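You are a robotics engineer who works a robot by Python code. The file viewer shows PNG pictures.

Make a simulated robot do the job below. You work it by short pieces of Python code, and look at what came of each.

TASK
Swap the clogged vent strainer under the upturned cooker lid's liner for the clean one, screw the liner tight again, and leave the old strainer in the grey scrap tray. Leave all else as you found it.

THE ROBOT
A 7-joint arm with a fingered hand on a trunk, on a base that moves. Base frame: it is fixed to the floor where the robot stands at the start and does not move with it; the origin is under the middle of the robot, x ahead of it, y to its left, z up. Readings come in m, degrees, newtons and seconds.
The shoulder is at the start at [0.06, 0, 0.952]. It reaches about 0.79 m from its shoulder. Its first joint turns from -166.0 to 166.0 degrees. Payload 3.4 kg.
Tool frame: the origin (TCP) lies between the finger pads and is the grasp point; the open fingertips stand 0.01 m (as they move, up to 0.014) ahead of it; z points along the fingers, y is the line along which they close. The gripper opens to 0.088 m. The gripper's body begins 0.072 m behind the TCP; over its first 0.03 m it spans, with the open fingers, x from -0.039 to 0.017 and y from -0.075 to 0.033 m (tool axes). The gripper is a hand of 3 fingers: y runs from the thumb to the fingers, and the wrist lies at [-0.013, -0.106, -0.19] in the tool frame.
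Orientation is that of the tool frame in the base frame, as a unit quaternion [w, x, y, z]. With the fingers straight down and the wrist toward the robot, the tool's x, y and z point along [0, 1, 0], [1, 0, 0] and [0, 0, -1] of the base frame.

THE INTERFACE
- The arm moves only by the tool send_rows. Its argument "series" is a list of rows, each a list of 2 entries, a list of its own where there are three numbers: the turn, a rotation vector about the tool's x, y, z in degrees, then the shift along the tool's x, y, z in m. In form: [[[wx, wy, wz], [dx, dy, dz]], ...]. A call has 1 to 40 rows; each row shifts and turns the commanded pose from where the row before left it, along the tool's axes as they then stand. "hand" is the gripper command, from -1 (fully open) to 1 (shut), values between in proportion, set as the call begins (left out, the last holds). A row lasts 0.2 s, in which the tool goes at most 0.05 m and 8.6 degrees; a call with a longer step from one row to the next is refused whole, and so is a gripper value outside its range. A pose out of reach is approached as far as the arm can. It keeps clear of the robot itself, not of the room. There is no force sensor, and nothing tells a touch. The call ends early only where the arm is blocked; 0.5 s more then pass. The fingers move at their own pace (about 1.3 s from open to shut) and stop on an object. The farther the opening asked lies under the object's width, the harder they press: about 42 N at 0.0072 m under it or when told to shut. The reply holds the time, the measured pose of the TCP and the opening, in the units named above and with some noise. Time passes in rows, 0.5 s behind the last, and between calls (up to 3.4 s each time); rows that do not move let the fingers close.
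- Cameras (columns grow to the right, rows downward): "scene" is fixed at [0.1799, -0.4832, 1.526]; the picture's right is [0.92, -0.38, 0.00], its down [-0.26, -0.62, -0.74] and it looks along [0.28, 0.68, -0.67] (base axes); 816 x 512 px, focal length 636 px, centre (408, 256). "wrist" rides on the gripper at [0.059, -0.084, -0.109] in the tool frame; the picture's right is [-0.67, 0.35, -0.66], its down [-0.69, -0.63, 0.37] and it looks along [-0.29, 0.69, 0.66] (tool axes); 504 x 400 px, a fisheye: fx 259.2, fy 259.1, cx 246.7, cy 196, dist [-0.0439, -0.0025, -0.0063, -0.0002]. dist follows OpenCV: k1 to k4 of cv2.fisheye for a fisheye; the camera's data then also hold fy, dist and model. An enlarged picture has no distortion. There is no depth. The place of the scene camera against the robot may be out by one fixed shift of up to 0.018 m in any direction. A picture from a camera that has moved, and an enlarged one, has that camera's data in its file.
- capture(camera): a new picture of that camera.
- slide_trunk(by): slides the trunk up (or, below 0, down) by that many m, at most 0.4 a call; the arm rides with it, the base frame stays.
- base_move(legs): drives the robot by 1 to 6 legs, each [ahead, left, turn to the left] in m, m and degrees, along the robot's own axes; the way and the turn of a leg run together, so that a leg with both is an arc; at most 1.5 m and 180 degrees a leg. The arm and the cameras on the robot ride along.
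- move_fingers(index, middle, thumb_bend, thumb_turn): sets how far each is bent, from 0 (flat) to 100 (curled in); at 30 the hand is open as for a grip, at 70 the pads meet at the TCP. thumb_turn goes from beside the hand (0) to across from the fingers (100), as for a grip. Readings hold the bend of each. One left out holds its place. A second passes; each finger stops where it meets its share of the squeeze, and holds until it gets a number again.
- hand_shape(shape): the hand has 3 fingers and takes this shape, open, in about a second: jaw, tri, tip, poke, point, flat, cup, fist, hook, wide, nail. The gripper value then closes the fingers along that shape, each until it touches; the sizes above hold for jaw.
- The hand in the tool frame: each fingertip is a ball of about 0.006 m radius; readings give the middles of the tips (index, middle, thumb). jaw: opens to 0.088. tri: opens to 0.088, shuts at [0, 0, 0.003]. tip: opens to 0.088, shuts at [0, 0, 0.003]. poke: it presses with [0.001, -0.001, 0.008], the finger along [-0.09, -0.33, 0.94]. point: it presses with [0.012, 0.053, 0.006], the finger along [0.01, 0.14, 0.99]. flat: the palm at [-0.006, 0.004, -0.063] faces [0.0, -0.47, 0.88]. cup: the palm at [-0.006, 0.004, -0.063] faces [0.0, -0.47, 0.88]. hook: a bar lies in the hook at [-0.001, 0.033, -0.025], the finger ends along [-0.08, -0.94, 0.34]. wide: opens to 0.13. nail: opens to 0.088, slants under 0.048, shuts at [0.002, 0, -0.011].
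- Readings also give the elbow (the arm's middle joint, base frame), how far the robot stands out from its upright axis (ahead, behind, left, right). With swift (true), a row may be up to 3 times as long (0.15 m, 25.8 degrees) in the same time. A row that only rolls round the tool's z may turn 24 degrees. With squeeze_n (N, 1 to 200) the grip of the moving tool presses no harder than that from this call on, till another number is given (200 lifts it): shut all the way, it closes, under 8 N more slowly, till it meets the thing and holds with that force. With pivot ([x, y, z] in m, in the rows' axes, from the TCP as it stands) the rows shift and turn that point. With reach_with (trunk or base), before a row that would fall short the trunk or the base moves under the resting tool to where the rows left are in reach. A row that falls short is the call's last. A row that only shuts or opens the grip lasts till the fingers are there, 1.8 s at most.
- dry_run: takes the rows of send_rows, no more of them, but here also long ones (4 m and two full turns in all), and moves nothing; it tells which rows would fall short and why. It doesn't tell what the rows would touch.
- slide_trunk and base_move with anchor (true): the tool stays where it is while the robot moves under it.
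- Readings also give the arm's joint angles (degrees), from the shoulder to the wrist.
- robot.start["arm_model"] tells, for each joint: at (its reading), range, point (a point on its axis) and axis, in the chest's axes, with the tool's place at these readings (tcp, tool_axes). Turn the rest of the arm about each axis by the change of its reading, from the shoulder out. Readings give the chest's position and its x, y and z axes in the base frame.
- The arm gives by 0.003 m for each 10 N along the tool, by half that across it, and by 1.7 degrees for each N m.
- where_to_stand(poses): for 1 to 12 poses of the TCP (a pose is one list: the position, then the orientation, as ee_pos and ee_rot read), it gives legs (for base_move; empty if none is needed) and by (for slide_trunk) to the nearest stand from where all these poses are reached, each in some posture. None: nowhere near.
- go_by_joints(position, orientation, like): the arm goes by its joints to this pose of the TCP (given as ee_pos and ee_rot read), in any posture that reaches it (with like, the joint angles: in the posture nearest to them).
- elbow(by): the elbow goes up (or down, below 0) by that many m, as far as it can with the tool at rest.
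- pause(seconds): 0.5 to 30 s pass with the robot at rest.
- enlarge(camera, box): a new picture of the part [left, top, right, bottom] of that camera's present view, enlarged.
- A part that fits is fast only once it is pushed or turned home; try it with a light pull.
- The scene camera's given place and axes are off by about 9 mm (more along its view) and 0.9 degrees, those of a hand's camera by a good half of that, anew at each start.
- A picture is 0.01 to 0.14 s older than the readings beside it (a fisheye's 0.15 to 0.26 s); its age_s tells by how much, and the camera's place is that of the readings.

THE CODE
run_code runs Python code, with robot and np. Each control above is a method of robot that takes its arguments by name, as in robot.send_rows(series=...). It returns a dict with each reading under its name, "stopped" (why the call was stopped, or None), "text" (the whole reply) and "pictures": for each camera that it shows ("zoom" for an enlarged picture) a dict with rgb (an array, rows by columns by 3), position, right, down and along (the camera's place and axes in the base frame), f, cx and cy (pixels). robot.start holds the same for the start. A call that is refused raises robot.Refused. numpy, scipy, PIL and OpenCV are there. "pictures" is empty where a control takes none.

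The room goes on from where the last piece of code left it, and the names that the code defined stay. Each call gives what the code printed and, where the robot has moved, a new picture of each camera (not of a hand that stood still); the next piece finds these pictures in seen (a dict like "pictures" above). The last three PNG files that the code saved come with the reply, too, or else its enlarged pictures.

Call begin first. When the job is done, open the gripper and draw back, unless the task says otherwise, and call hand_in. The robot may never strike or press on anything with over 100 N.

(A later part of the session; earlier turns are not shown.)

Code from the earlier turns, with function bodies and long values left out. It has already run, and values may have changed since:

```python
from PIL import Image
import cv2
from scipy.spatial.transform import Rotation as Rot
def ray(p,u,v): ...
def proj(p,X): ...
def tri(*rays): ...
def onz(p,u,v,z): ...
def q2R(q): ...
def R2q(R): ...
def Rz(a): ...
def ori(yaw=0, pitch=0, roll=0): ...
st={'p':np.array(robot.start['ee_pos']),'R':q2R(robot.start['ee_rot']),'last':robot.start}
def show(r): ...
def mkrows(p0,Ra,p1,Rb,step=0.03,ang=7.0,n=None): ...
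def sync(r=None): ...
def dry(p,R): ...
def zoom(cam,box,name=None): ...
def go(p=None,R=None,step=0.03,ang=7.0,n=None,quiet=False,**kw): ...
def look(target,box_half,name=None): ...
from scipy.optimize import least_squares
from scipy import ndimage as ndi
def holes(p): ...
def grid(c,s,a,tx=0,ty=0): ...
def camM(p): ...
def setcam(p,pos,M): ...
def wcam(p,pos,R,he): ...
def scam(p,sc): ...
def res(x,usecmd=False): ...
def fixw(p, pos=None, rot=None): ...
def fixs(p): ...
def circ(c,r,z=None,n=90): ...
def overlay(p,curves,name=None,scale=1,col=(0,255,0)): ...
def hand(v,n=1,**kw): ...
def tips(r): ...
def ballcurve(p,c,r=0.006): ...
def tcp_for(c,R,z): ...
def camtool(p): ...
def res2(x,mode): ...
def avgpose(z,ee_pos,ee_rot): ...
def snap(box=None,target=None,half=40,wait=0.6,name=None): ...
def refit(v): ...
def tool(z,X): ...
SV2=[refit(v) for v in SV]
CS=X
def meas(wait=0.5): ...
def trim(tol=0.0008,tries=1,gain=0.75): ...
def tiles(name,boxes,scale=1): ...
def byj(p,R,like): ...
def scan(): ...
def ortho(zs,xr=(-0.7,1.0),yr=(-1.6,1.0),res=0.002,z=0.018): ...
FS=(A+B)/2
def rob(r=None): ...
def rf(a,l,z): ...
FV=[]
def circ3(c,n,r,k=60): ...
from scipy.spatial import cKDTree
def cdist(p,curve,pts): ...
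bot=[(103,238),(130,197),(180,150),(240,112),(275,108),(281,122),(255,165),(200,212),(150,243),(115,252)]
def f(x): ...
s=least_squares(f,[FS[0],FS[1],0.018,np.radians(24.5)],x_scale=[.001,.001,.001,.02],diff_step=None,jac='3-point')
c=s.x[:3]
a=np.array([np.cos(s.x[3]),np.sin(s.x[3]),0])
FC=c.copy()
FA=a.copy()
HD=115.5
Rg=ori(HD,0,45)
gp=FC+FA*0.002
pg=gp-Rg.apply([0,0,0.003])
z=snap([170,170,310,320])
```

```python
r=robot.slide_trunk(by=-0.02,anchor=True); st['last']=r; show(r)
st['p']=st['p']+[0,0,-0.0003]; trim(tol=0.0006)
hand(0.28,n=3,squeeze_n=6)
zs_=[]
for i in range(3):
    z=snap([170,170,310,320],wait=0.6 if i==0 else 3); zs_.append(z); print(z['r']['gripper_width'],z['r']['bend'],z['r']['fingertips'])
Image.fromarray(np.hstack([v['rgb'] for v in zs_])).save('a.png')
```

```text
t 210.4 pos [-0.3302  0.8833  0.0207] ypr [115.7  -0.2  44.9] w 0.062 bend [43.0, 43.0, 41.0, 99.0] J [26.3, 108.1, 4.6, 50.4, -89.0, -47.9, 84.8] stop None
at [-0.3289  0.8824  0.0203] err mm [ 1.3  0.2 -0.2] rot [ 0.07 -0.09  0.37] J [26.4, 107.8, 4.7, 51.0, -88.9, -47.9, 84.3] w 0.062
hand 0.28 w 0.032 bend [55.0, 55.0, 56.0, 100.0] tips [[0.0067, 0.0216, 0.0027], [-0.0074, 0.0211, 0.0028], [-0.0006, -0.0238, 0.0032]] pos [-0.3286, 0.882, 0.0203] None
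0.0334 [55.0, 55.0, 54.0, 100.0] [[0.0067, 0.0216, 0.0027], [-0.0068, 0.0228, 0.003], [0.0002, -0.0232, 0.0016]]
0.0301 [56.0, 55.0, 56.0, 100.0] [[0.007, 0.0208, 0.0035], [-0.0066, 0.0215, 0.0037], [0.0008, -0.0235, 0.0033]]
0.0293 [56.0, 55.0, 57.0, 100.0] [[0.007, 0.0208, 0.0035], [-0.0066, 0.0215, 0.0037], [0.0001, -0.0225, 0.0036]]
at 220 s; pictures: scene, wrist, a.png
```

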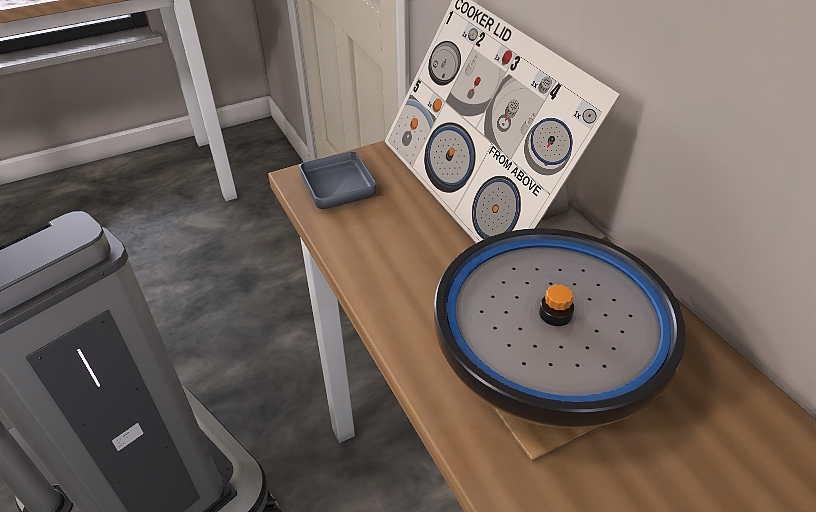

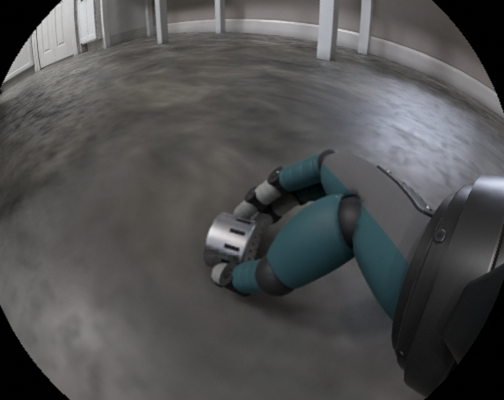

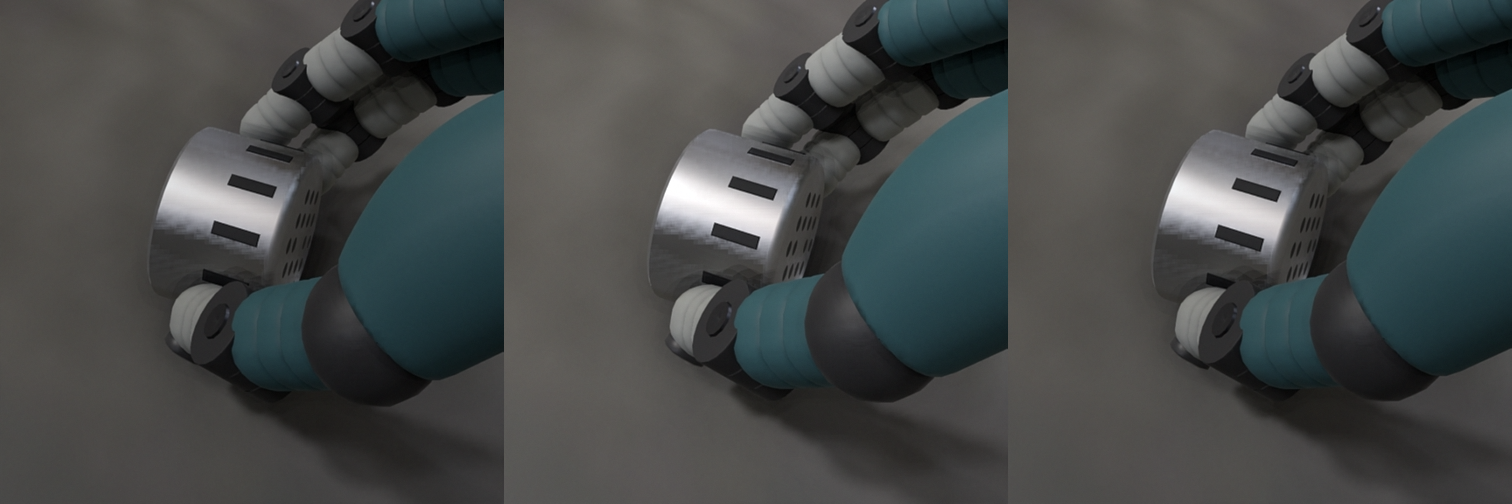

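```python
go(st['p']+[0,0,0.012],step=0.006)
zs_=[]
for i in range(3):
    z=snap([170,170,310,320],wait=0.6 if i==0 else 2); zs_.append(z); print(z['r']['gripper_width'],z['r']['bend'],z['r']['fingertips'])
Image.fromarray(np.hstack([v['rgb'] for v in zs_])).save('a.png')
dry(st['p'],ori(HD,0,-42))
```

```text
t 220.8 pos [-0.3295  0.8835  0.035 ] ypr [115.8  -0.3  44.9] w 0.0295 bend [56.0, 55.0, 57.0, 100.0] J [26.8, 104.1, 5.0, 56.0, -88.1, -47.6, 82.7] stop None
   err [0.0007 0.0013 0.0025] [0.29 0.04 0.26]
0.0295 [56.0, 55.0, 57.0, 100.0] [[0.007, 0.0208, 0.0035], [-0.0066, 0.0215, 0.0037], [0.0001, -0.0225, 0.0036]]
0.0295 [56.0, 55.0, 57.0, 100.0] [[0.007, 0.0208, 0.0035], [-0.0066, 0.0215, 0.0037], [0.0001, -0.0225, 0.0036]]
0.0295 [56.0, 55.0, 57.0, 100.0] [[0.007, 0.0208, 0.0035], [-0.0066, 0.0215, 0.0037], [0.0001, -0.0225, 0.0036]]
every row is in reach
fingertips at the last pose, as now bent (base frame): [[-0.341, 0.9, 0.025], [-0.332, 0.905, 0.035], [-0.318, 0.862, 0.031]]
at 225 s; pictures: scene, wrist, a.png
```

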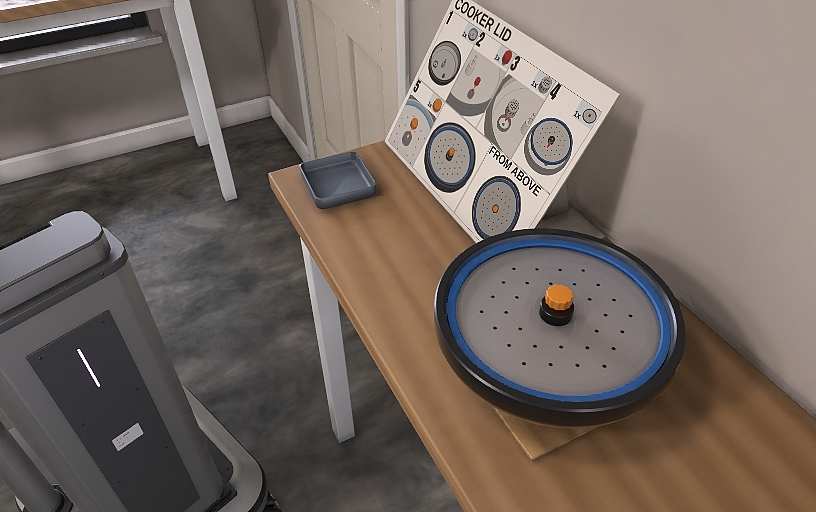

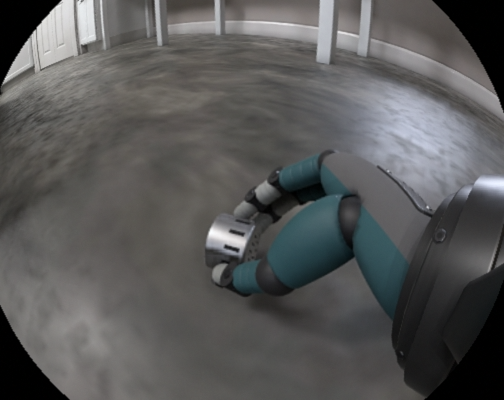

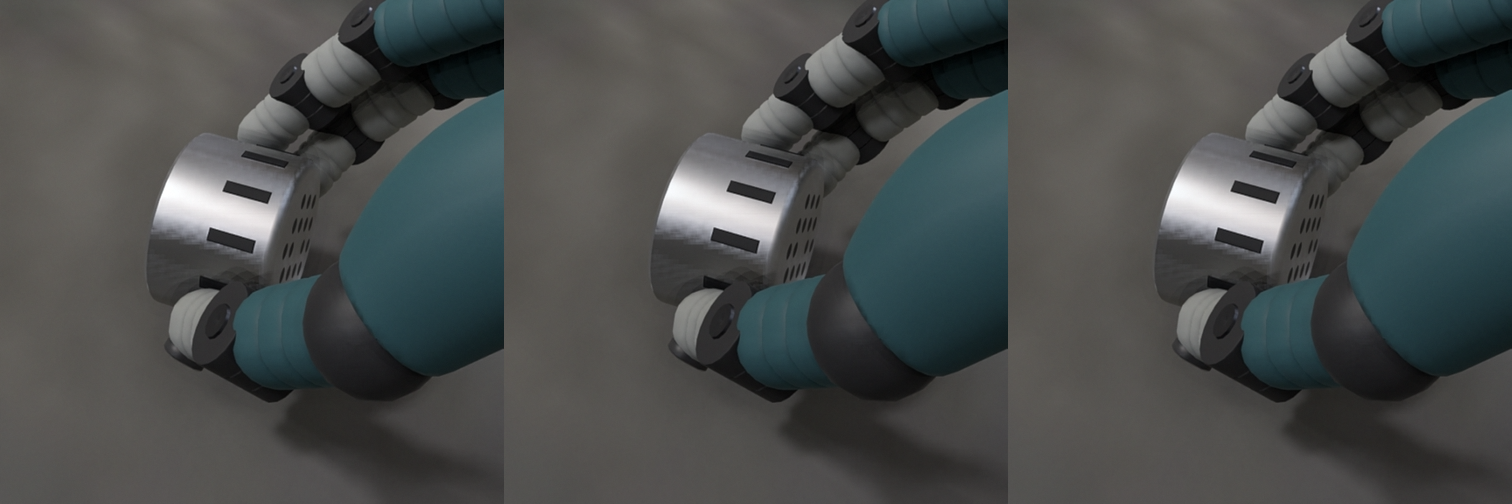

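```python
p=st['p']+[0,0,0.008]; zs_=[]
for rol in (15,-15,-42):
    r=go(p,ori(HD,0,rol),ang=4)
    z=snap([170,170,310,320]); zs_.append(z)
    if r['gripper_width']<0.027: break
Image.fromarray(np.hstack([v['rgb'] for v in zs_])).save('a.png')
print(z['r']['fingertips'],z['tips'],z['position'],z['r']['elbow'])
```

```text
t 227.4 pos [-0.3305  0.8824  0.0412] ypr [115.6  -0.4  15.1] w 0.0294 bend [56.0, 55.0, 57.0, 100.0] J [16.7, 85.6, 5.7, 83.3, -40.5, -27.6, 28.4] stop None
   err [-0.0003  0.0002  0.0007] [0.29 0.26 0.09]
t 230.1 pos [-0.3298  0.8835  0.0418] ypr [115.5  -0.  -15. ] w 0.0294 bend [56.0, 55.0, 57.0, 100.0] J [-24.2, 86.7, -20.1, 86.9, 18.2, -23.5, 3.6] stop None
   err [0.0004 0.0013 0.0013] [0.01 0.04 0.02]
t 233.0 pos [-0.3285  0.8826  0.0417] ypr [115.6  -0.2 -42. ] w 0.0294 bend [56.0, 55.0, 57.0, 100.0] J [-35.2, 94.2, -19.6, 75.8, 85.8, -33.0, -65.6] stop None
   err [0.0017 0.0004 0.0012] [0.18 0.12 0.07]
[[0.007, 0.0208, 0.0035], [-0.0066, 0.0215, 0.0037], [0.0001, -0.0225, 0.0036]] [[-0.3418  0.9009  0.0337]
 [-0.3329  0.906   0.0427]
 [-0.3183  0.8642  0.038 ]] [-0.4026  0.7496  0.0828] [-0.3645, 0.6055, 0.4724]
at 234 s; pictures: scene, wrist, a.png
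```

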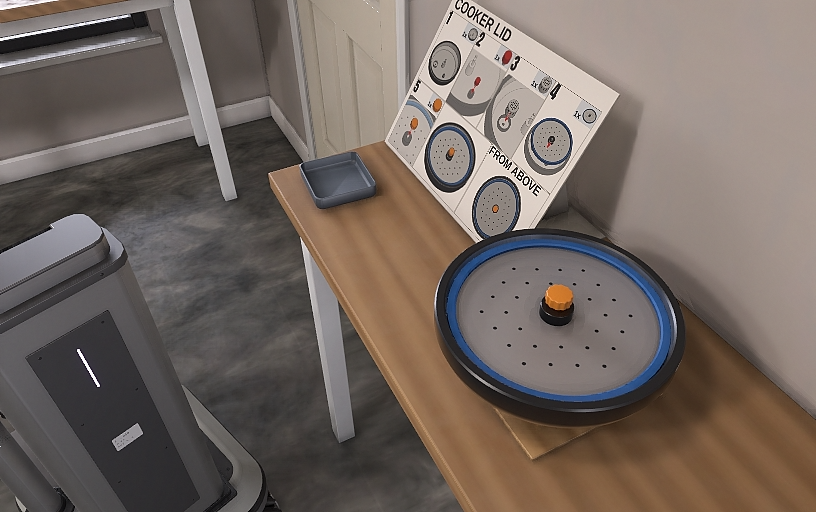

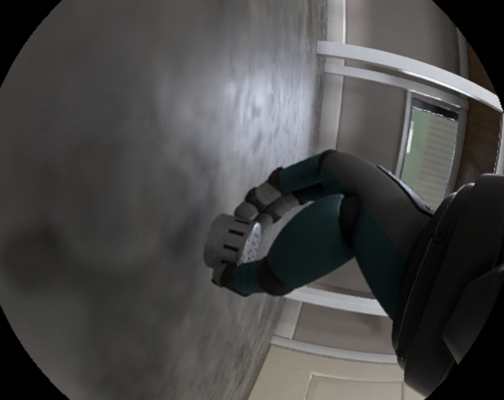

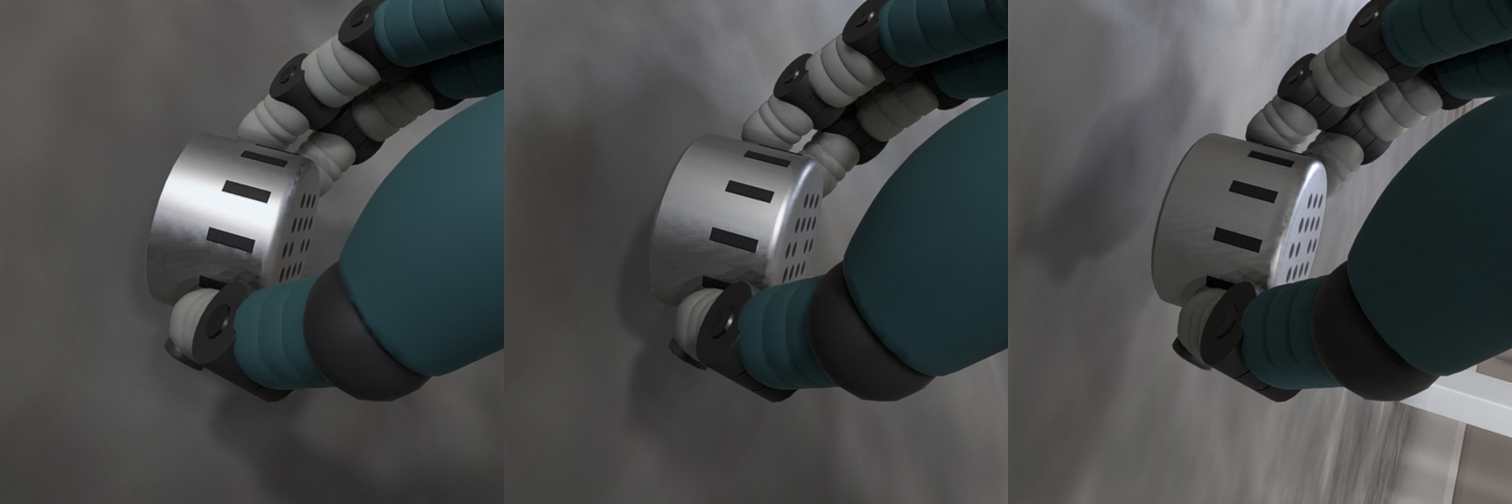

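```python
p=st['p'].copy();p[2]=0.024; go(p,step=0.006,quiet=True); trim()
p[2]=0.0200; go(p,step=0.002,quiet=True); meas()
za=snap([170,170,310,320]); print(za['tp'])
hand(-0.35,n=2)
zb=snap([170,170,310,320])
go(st['p']+[0,0,0.05],step=0.012,quiet=True)
US=np.array([za['tp'][0],za['tp'][1],0.025])
R=ori(HD,0,0); go(US-R.apply([0.02,0.05,0.08]),R)
zc=snap(target=US,half=36)
Image.fromarray(np.hstack([za['rgb'],zb['rgb'],zc['rgb']])).save('a.png')
```

```text
at [-0.3294  0.8819  0.0246] err mm [ 0.8 -0.3  0.6] rot [ 0.37 -0.01 -0.07] J [-34.0, 97.8, -18.6, 71.2, 86.7, -34.0, -67.0] w 0.0294
[-0.3291  0.882   0.0205]
hand -0.35 w 0.0591 bend [43.0, 43.0, 44.0, 99.0] tips [[0.007, 0.0352, 0.0039], [-0.0065, 0.0369, 0.0027], [0.0002, -0.036, 0.0016]] pos [-0.3295, 0.8806, 0.0204] None
t 244.7 pos [-0.2909  0.846   0.1056] ypr [115.5  -0.1  -0. ] w 0.0584 bend [43.0, 43.0, 45.0, 99.0] J [8.4, 65.1, 0.6, 111.7, -9.2, -33.8, -0.1] stop None
   err [-0.0014  0.0005  0.0006] [0.11 0.03 0.04]
at 245 s; pictures: scene, wrist, a.png
```

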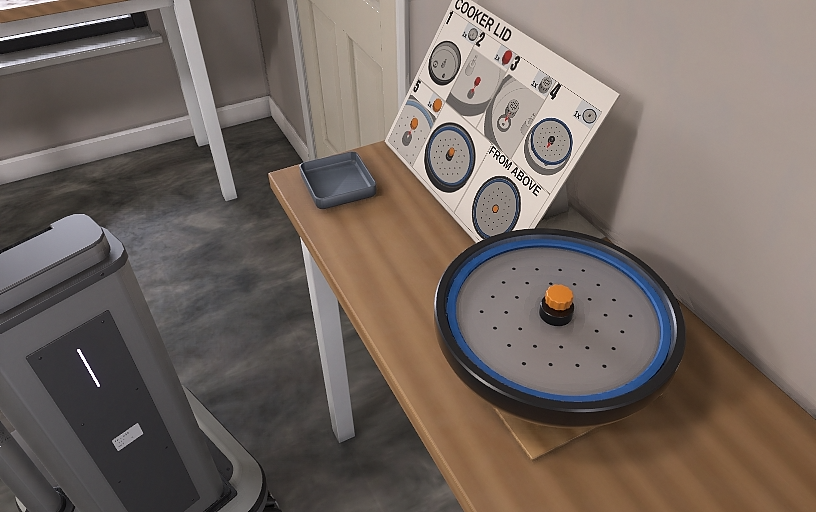

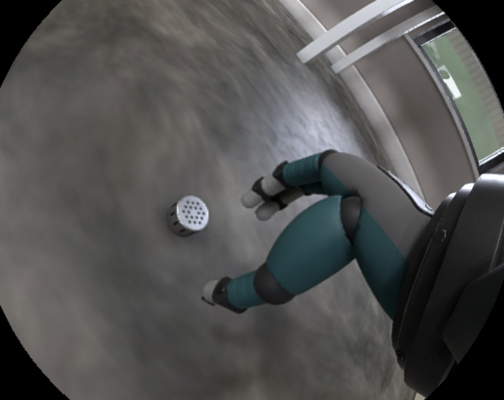

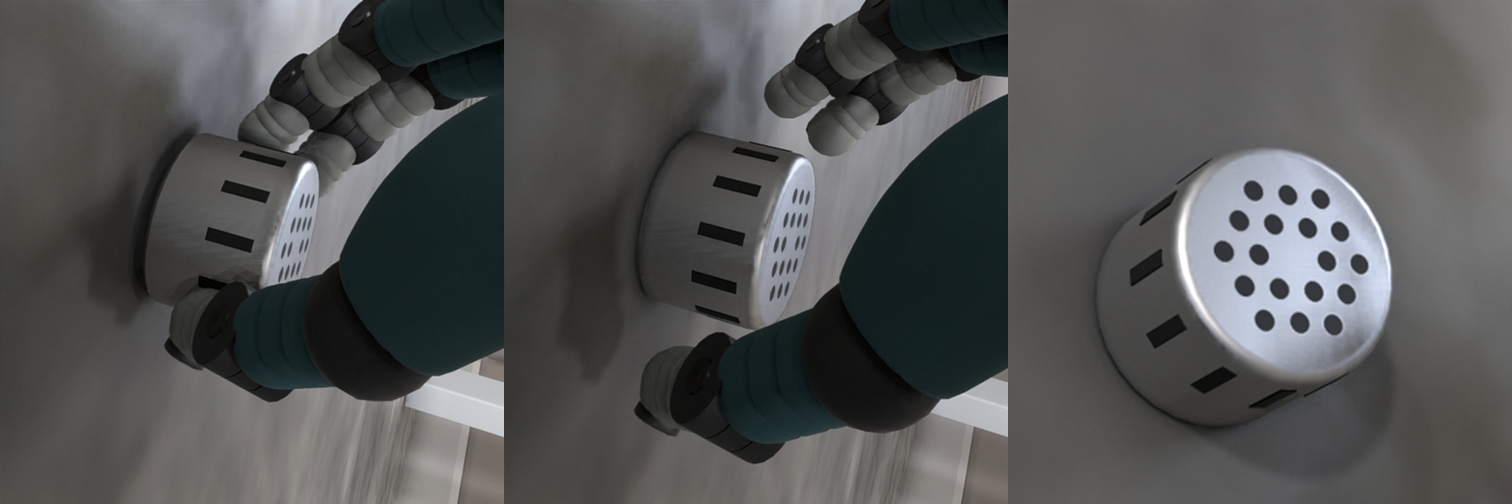

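```python
X,e=tri(ray(zc,285,258),ray(zb,285.5,243));print(X,e,onz(zc,285,258,0.025))
US=onz(zc,285,258,0.025)
R=ori(HD)
go([US[0],US[1],0.05],R,step=0.02,quiet=True); trim()
go([US[0],US[1],0.018],R,step=0.008,quiet=True); trim(tol=0.0006)
z=snap([170,170,310,320]); 
overlay(z,[circ(US,0.018,0.023),US],'a.png',2); ZG=z
```

```text
[-0.3256  0.8841  0.0249] [0.0005, 0.0005] [-0.326   0.8845  0.025 ]
at [-0.3265  0.8846  0.0519] err mm [-0.6  0.1  1.9] rot [0.07 0.02 0.02] J [5.1, 79.0, 1.2, 90.9, -5.9, -27.0, -0.2] w 0.0584
at [-0.3257  0.8827  0.0193] err mm [ 0.3 -1.8  1.3] rot [0.14 0.02 0.06] J [5.2, 86.1, 1.2, 84.2, -6.0, -27.2, -0.2] w 0.0584
at 254 s; pictures: scene, wrist, a.png
```

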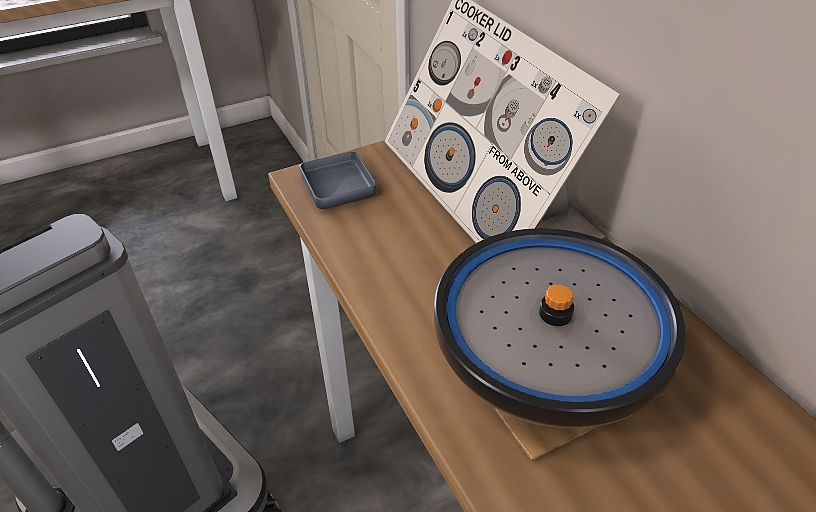

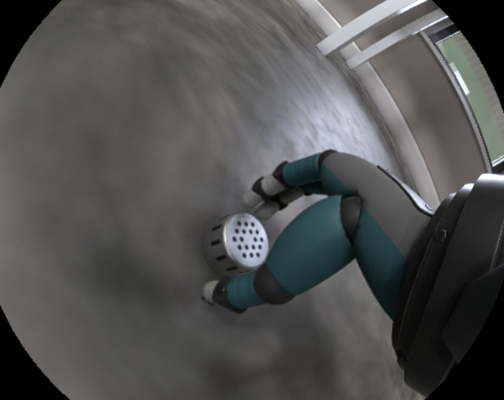

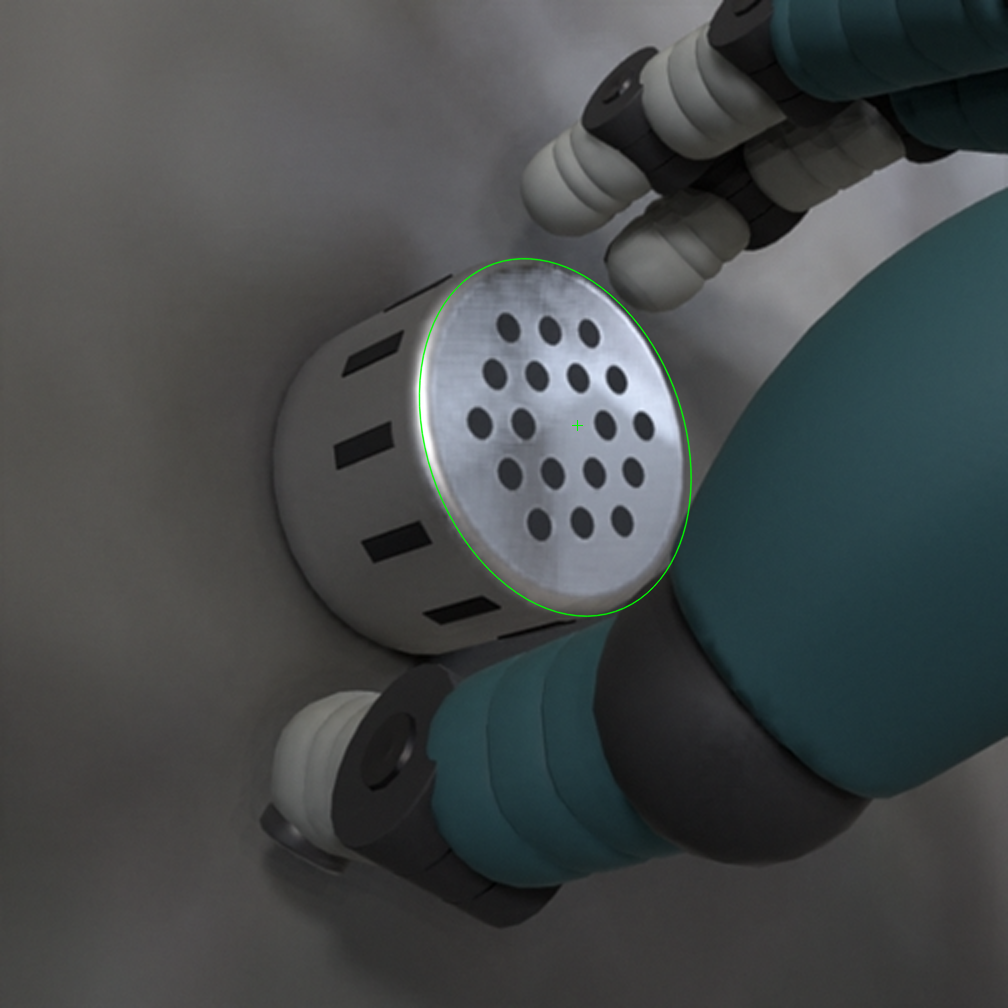

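```python
G2=np.array([(j*np.sqrt(3)/2,i+j/2) for i in range(-2,3) for j in range(-2,3) if max(abs(i),abs(j),abs(i+j)) in(1,2)])
def dots(p,guess,rad=0.0135,thr=0.7):
    g=p['rgb'].astype(float).mean(2)
    m=np.zeros(g.shape,np.uint8); cv2.fillPoly(m,[np.round(proj(p,circ(guess,rad+0.003))).astype(np.int32)],1)
    bg=ndi.grey_closing(g,size=(27,27))
    lab,n=ndi.label((g<bg*thr)&(m>0));out=[]
    for i in range(1,n+1):
        ys,xs=np.nonzero(lab==i)
        if 25<len(xs)<520 and np.ptp(xs)<27 and np.ptp(ys)<27 and len(xs)>0.6*(np.ptp(xs)+1)*(np.ptp(ys)+1): out.append((xs.mean()+.5,ys.mean()+.5))
    return np.array(out)
def fitstr(p,guess,sp=None,verbose=True,tilt=False):
    d=dots(p,guess); X=np.array([onz(p,u,v,guess[2]) for u,v in d]); best=None
    s0=sp or 0.0052
    for a in np.radians(np.arange(0,60,3)):
        g=Rot.from_euler('z',a).apply(np.c_[G2*s0,0*G2[:,0]])
        for dx in np.arange(-.004,.0041,.001):
            for dy in np.arange(-.004,.0041,.001):
                c=np.array(guess)+[dx,dy,0]; D=np.linalg.norm(X[:,None]-(g+c)[None],axis=2)
                sc=np.minimum(D.min(1),0.002).sum()
                if best is None or sc<best[0]: best=(sc,a,c,D.argmin(1),D.min(1)<0.0018)
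    _,a,c,j,k=best
    def f(x):
        if sp is None: c=np.r_[x[:2],guess[2]];s_=x[2]
        else: c=x[:3];s_=sp
        g=Rot.from_rotvec([x[4],x[5],0]).apply(Rot.from_euler('z',x[3]).apply(np.c_[G2*s_,0*G2[:,0]]))+c
        return np.r_[(proj(p,g[j[k]])-d[k]).ravel(),x[4:6]*(0.1 if tilt else 1000)]
    s=least_squares(f,np.r_[c[:2],s0 if sp is None else c[2],a,0,0],x_scale=[.001,.001,.001,.01,.01,.01])
    if verbose: print('n',k.sum(),'of',len(d),'x',s.x[:3],'rot',np.degrees(s.x[3:]).round(1),'rms',np.sqrt(np.mean(s.fun**2)).round(2))
    return s.x
for v in SV2: print(fitstr(v,CS)[2])
print(fitstr(zc,US)[2],fitstr(ZG,US)[2])
```

```text
n 18 of 18 x [ 0.5476 -0.4194  0.0055] rot [13.  0.  0.] rms 0.17
0.005524928027032467
n 18 of 18 x [ 0.5483 -0.4194  0.0055] rot [13.  0. -0.] rms 0.18
0.005528451754568974
n 18 of 18 x [ 0.5485 -0.4194  0.0055] rot [12.9  0.  -0. ] rms 0.19
0.005532931230090553
n 18 of 18 x [-0.3259  0.8846  0.0055] rot [35.2 -0.   0. ] rms 0.17
n 18 of 18 x [-0.3267  0.883   0.0055] rot [35.2 -0.   0. ] rms 0.14
0.005524293312251925 0.005520472628775753
at 254 s; pictures: none, as the robot has not moved
```

```python
SP=0.00552
BOX=[170,170,310,320]
def nudge(dt):
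    # shift in tool axes without changing the nominal target
    st['last']=robot.send_rows(series=[[[0,0,0],[float(a) for a in dt]]])
def servo_str(guess,want,tries=3,tol=0.0005):
    for i in range(tries+1):
        z=snap(BOX); x=fitstr(z,guess,SP,verbose=False); t=tool(z,x[:3]); e=t-want; print('in tool mm',(t*1000).round(2),'world',x[:3])
        if np.abs(e).max()<tol or i==tries: return z,x
        nudge(e*0.9)
z,x=servo_str(US,np.array([0,-0.0005,-0.007]))
```

```text
in tool mm [ 0.78  0.73 -5.73] world [-0.3267  0.883   0.025 ]
in tool mm [ 0.81 -1.04 -6.45] world [-0.3257  0.8834  0.0249]
in tool mm [ 0.04 -0.6  -7.15] world [-0.3264  0.8836  0.0243]
at 257 s; pictures: scene, wrist, 425_zoom.png, 429_zoom.png, 433_zoom.png
```

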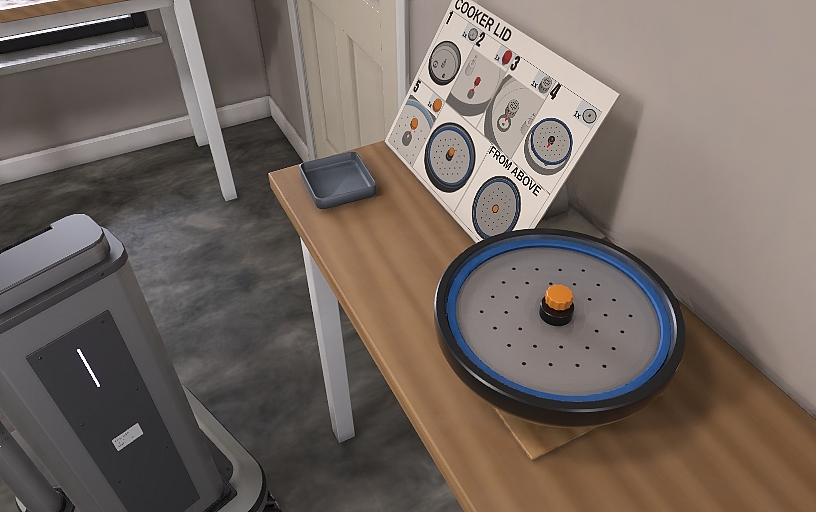

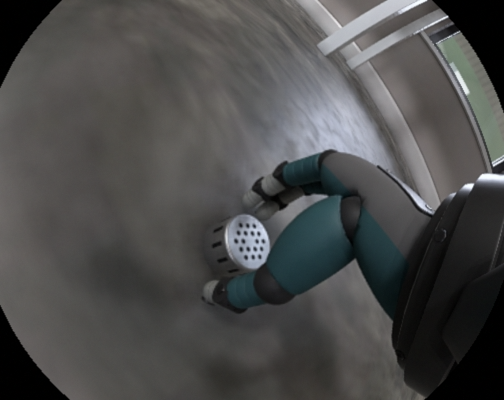

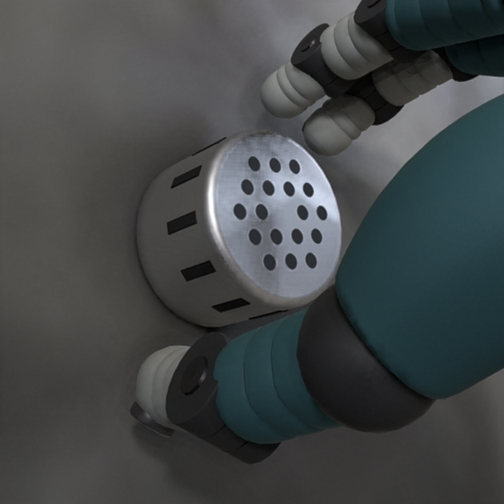

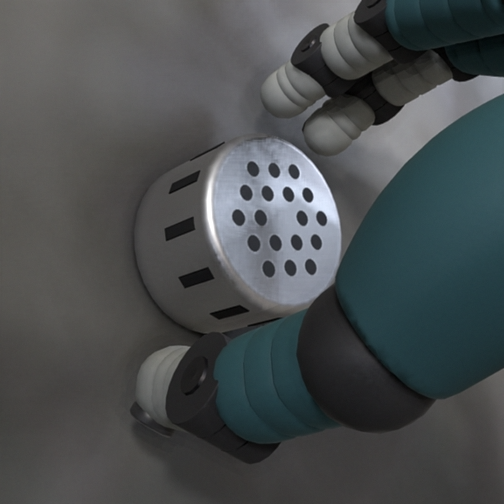

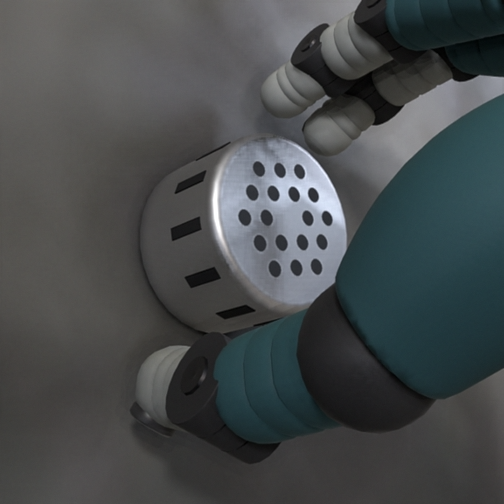

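```python
hand(0.28,n=3,squeeze_n=6)
def held(wait=0.6,guess=(0,-0.0005,-0.007),tilt=True):
    z=snap(BOX,wait=wait); g=z['tp']+z['tR'].apply(guess)
    try:
        x=fitstr(z,g,SP,verbose=False,tilt=tilt); t=tool(z,x[:3]); z['x']=x; z['t']=t
        print('t',z['r']['time_s'],'held at',(t*1000).round(2),'tilt',np.degrees(x[4:6]).round(1),'w',z['r']['gripper_width'],z['r']['bend'],'tcp',z['tp'])
    except Exception as ex: print('no fit',ex,z['r']['gripper_width'])
    return z
held(3);held(3)
go(st['p']+[0,0,0.01],step=0.005,quiet=True)
zs_=[held(w) for w in (0.6,5,10)]
Image.fromarray(np.hstack([v['rgb'] for v in zs_])).save('a.png')
```

```text
hand 0.28 w 0.0321 bend [56.0, 55.0, 55.0, 100.0] tips [[0.0072, 0.0221, 0.0032], [-0.0066, 0.0224, 0.0028], [0.0004, -0.0218, 0.0023]] pos [-0.3267, 0.8835, 0.0171] None
t 261.6 held at [ 0.2   0.33 -7.12] tilt [-0.3  0.2] w 0.0311 [55.0, 55.0, 56.0, 100.0] tcp [-0.3266  0.8842  0.0174]
t 264.6 held at [ 0.21  0.27 -7.17] tilt [-0.2  0.2] w 0.0311 [55.0, 55.0, 56.0, 100.0] tcp [-0.3266  0.8842  0.0174]
t 266.2 held at [-0.05  0.25 -6.65] tilt [0.1 1.1] w 0.0311 [55.0, 55.0, 56.0, 100.0] tcp [-0.3266  0.8841  0.0273]
t 271.2 held at [-0.04  0.23 -6.66] tilt [0.2 1.2] w 0.0311 [55.0, 55.0, 56.0, 100.0] tcp [-0.3266  0.8841  0.0273]
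t 281.2 held at [-0.06  0.27 -6.62] tilt [0.2 1.2] w 0.0311 [55.0, 55.0, 56.0, 100.0] tcp [-0.3265  0.8841  0.0273]
at 281 s; pictures: scene, wrist, a.png
```

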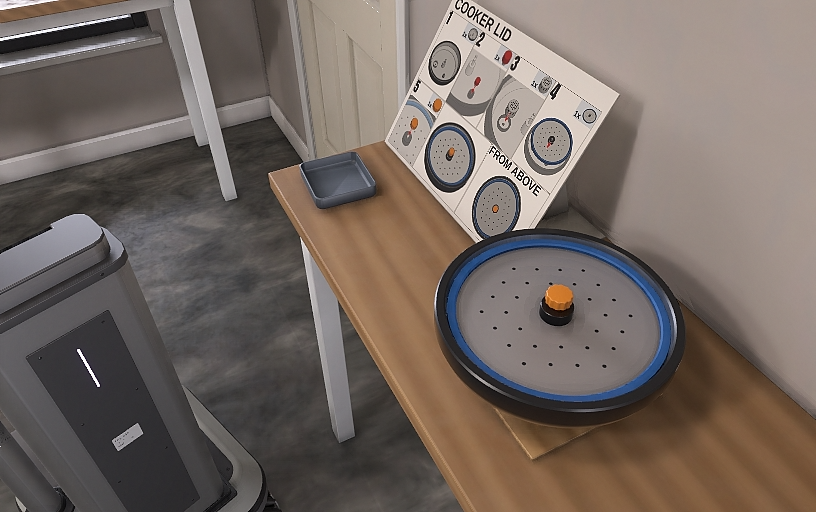

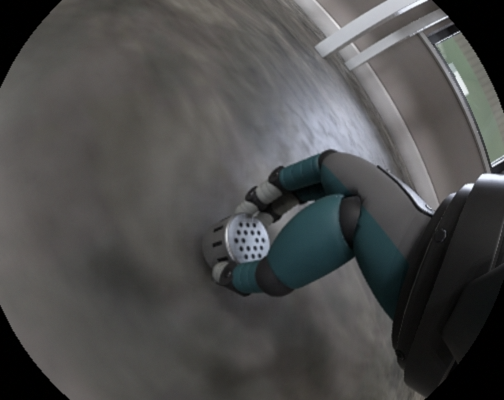

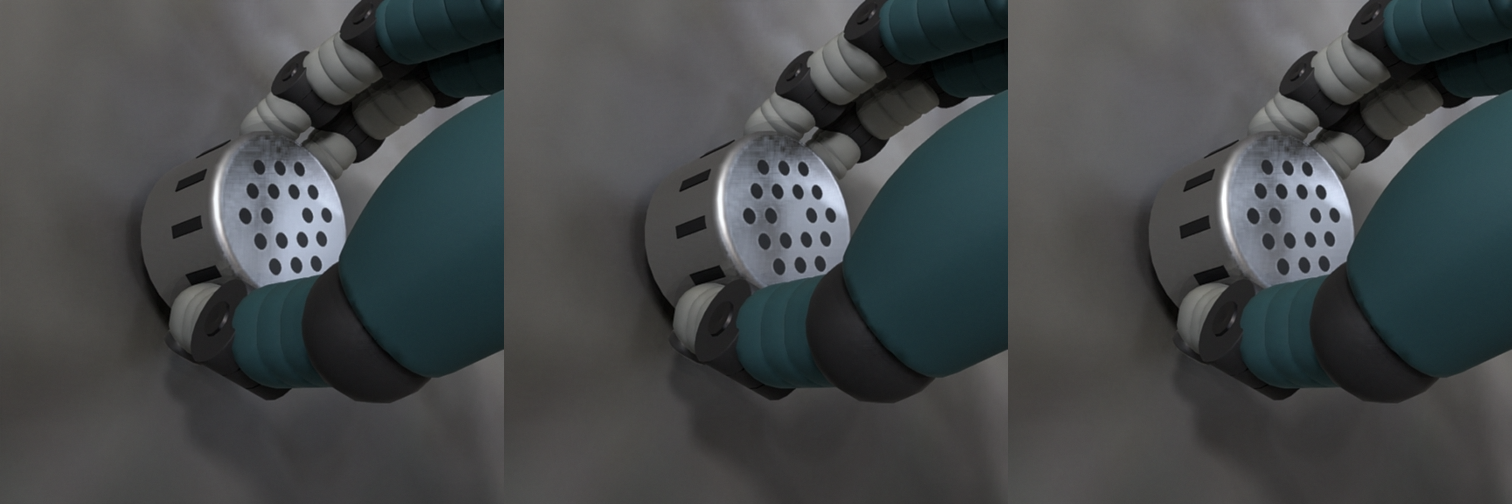

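```python
def guard(z,ref,tol=0.002):
    if 't' not in z or np.linalg.norm(z['t']-ref)>tol or z['r']['gripper_width']<0.028: raise RuntimeError('grip changed')
ref=zs_[-1]['t']
for zz in (0.08,0.16,0.26,0.36,0.48):
    p=st['p'].copy();p[2]=zz; r=go(p,step=0.012,quiet=True); z=held(); print('   J',r['joint angles']); guard(z,ref)
```

```text
t 283.8 held at [-0.07  0.25 -6.61] tilt [0.1 1.2] w 0.0311 [56.0, 55.0, 56.0, 100.0] tcp [-0.3261  0.8824  0.0771]
   J [5.2, 73.0, 1.3, 96.7, -5.8, -26.7, -0.2]
t 286.2 held at [-0.06  0.25 -6.62] tilt [0.1 1.2] w 0.0311 [56.0, 55.0, 56.0, 100.0] tcp [-0.3256  0.8835  0.1586]
   J [5.8, 56.3, 1.8, 108.8, -6.2, -22.2, 0.2]
t 289.0 held at [ 0.01  0.15 -6.74] tilt [-0.   1.3] w 0.0311 [56.0, 55.0, 56.0, 100.0] tcp [-0.3251  0.8818  0.2595]
   J [7.6, 37.9, 3.8, 117.6, -7.0, -12.3, 0.9]
t 291.9 held at [ 0.07  0.08 -6.83] tilt [-0.   1.4] w 0.0311 [56.0, 55.0, 56.0, 100.0] tcp [-0.3262  0.882   0.3578]
   J [14.4, 20.6, 11.5, 119.9, -8.0, 3.0, 1.9]
t 294.9 held at [ 0.06  0.12 -6.74] tilt [-0.7  1.8] w 0.0311 [56.0, 55.0, 56.0, 100.0] tcp [-0.3242  0.8829  0.4798]
   J [25.4, 5.7, 22.1, 113.2, 2.3, 24.6, -6.8]
at 295 s; pictures: scene, wrist, 464_zoom.png, 468_zoom.png, 472_zoom.png
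```

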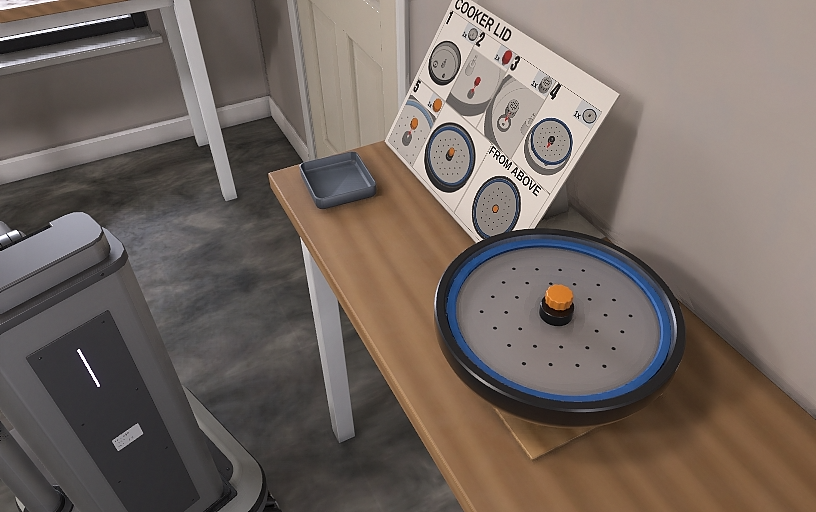

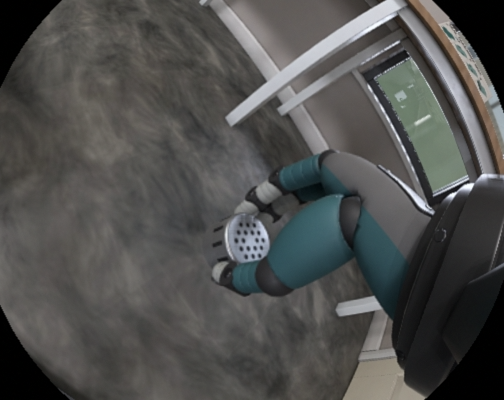

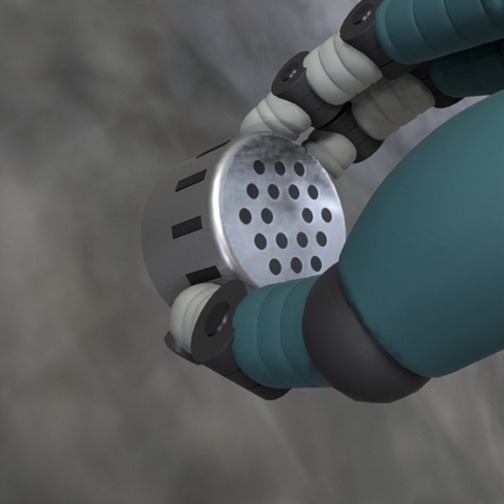

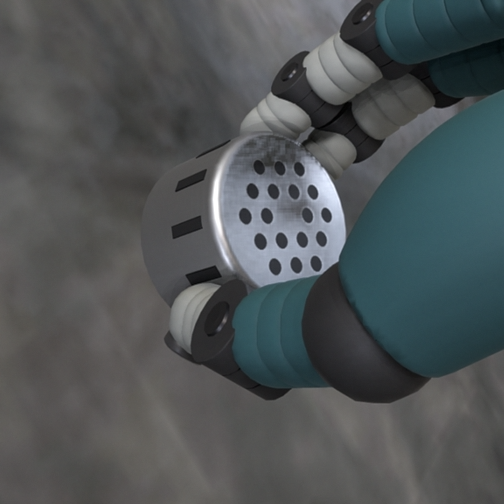

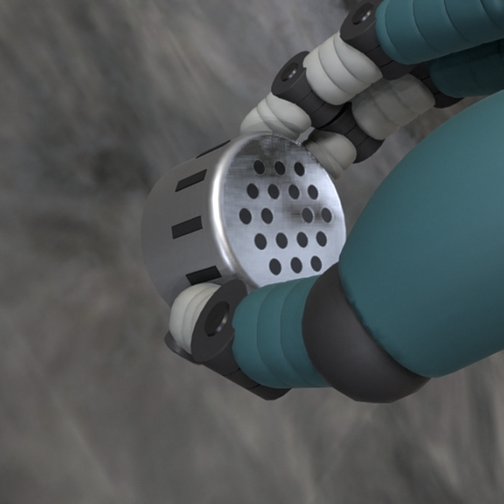

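```python
def bm(legs,**kw):
    r=robot.base_move(legs=[[float(a) for a in l] for l in legs],**kw); st['last']=r; sync(); print('base',rob(),'tcp',r['ee_pos'],r['stopped'])
    if r['stopped']: print(r['text']); raise RuntimeError('base stopped')
    return r
def trunk(by,**kw):
    r=robot.slide_trunk(by=by,**kw); st['last']=r
    if not kw.get('anchor'): sync()
    print('trunk',r['chest position'],'tcp',r['ee_pos'],r['stopped']); return r
def base_to(x,y,h=None):
    a,b,hh=rob(); d=Rz(-hh).apply([x-a,y-b,0]); return bm([[d[0],d[1],0]])
base_to(-0.25,0.20); guard(held(),ref)
trunk(0.28); trunk(0.28); guard(held(),ref)
bm([[0,0,-rob()[2]]]); guard(held(),ref)
```

```text
base [ -0.2489   0.2005 114.6   ] tcp [-0.453, 0.6707, 0.481] None
t 297.3 held at [-0.01  0.17 -6.72] tilt [-0.   1.3] w 0.0311 [56.0, 55.0, 56.0, 100.0] tcp [-0.4529  0.671   0.4804]
trunk [-0.249, 0.198, 0.8105] tcp [-0.453, 0.6701, 0.7577] None
trunk [-0.2496, 0.1985, 1.0906] tcp [-0.453, 0.6706, 1.0387] None
t 305.7 held at [ 0.04  0.11 -6.77] tilt [-0.1  1.3] w 0.0311 [56.0, 55.0, 56.0, 100.0] tcp [-0.453   0.6711  1.0402]
base [-0.2532  0.1979  1.    ] tcp [0.2645, 0.2003, 1.0396] None
t 311.3 held at [ 0.    0.4  -6.65] tilt [ 1.1 -0.6] w 0.0309 [56.0, 55.0, 56.0, 100.0] tcp [0.2646 0.2006 1.0404]
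at 311 s; pictures: scene, wrist, 477_zoom.png, 482_zoom.png, 486_zoom.png
```

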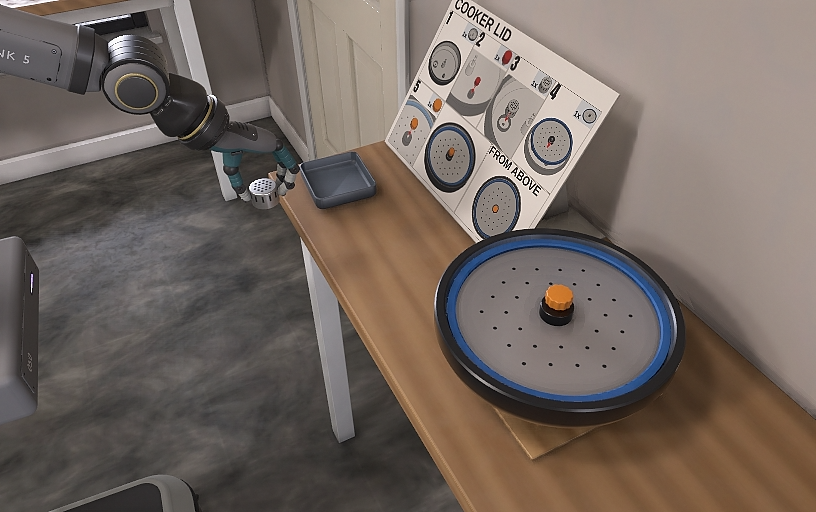

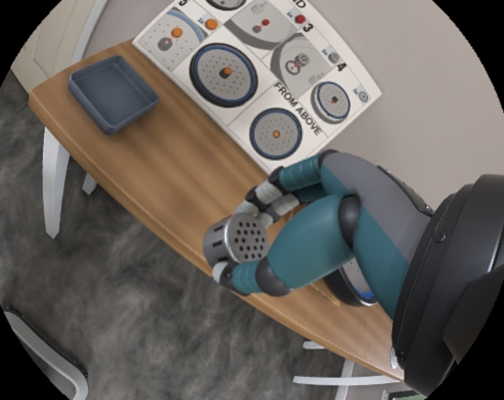

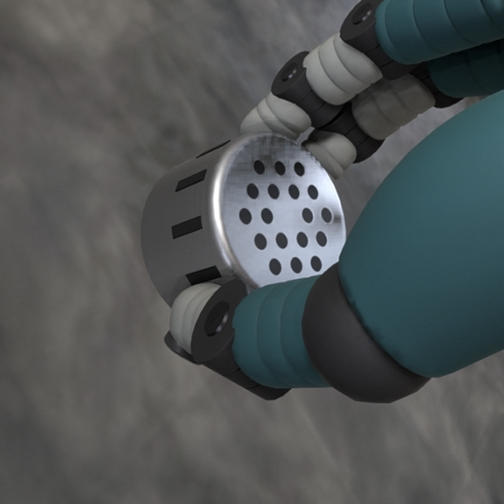

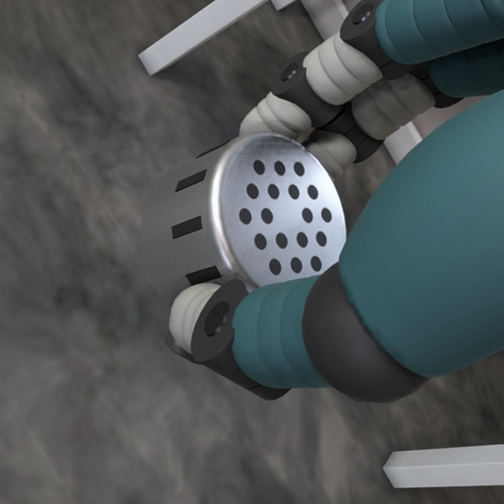

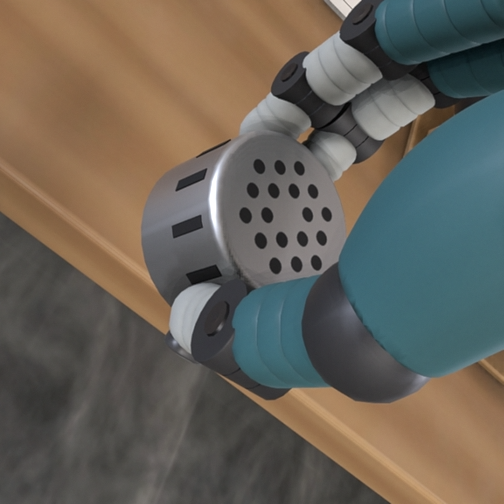

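```python
base_to(-0.07,0.18); guard(held(),ref)
trunk(-0.14); z=held(); guard(z,ref)
R=st['R']; p=st['p'].copy(); p[2]=0.884
go(p,ori(1),step=0.006,quiet=True); trim(); z=held()
p[2]=0.8785; go(p,step=0.002,quiet=True); z=held()
Image.fromarray(z['rgb']).save('a.png')
zoom('scene',[370,210,450,290],'b.png');
```

```text
base [-0.0575  0.1766  1.1   ] tcp [0.4539, 0.1793, 1.04] None
t 313.6 held at [-0.04  0.45 -6.58] tilt [ 1.1 -0.5] w 0.0309 [56.0, 55.0, 56.0, 100.0] tcp [0.4544 0.1791 1.0397]
trunk [-0.0594, 0.1816, 0.95] tcp [0.4536, 0.1791, 0.9006] None
t 316.4 held at [ 0.01  0.37 -6.67] tilt [ 1.2 -0.5] w 0.0309 [56.0, 55.0, 56.0, 100.0] tcp [0.4538 0.1793 0.9006]
at [0.4543 0.1789 0.8846] err mm [ 0.7 -0.2  0.6] rot [0.18 0.17 0.08] J [22.6, 7.1, 19.7, 114.5, -0.1, 21.8, -4.0] w 0.0309
t 319.6 held at [ 0.    0.38 -6.65] tilt [ 1.  -0.6] w 0.0309 [56.0, 55.0, 56.0, 100.0] tcp [0.4543 0.1789 0.8846]
t 321.0 held at [-0.    0.39 -6.64] tilt [ 1.  -0.6] w 0.0309 [56.0, 55.0, 56.0, 100.0] tcp [0.4543 0.1792 0.8797]
at 321 s; pictures: scene, wrist, a.png, b.png
```

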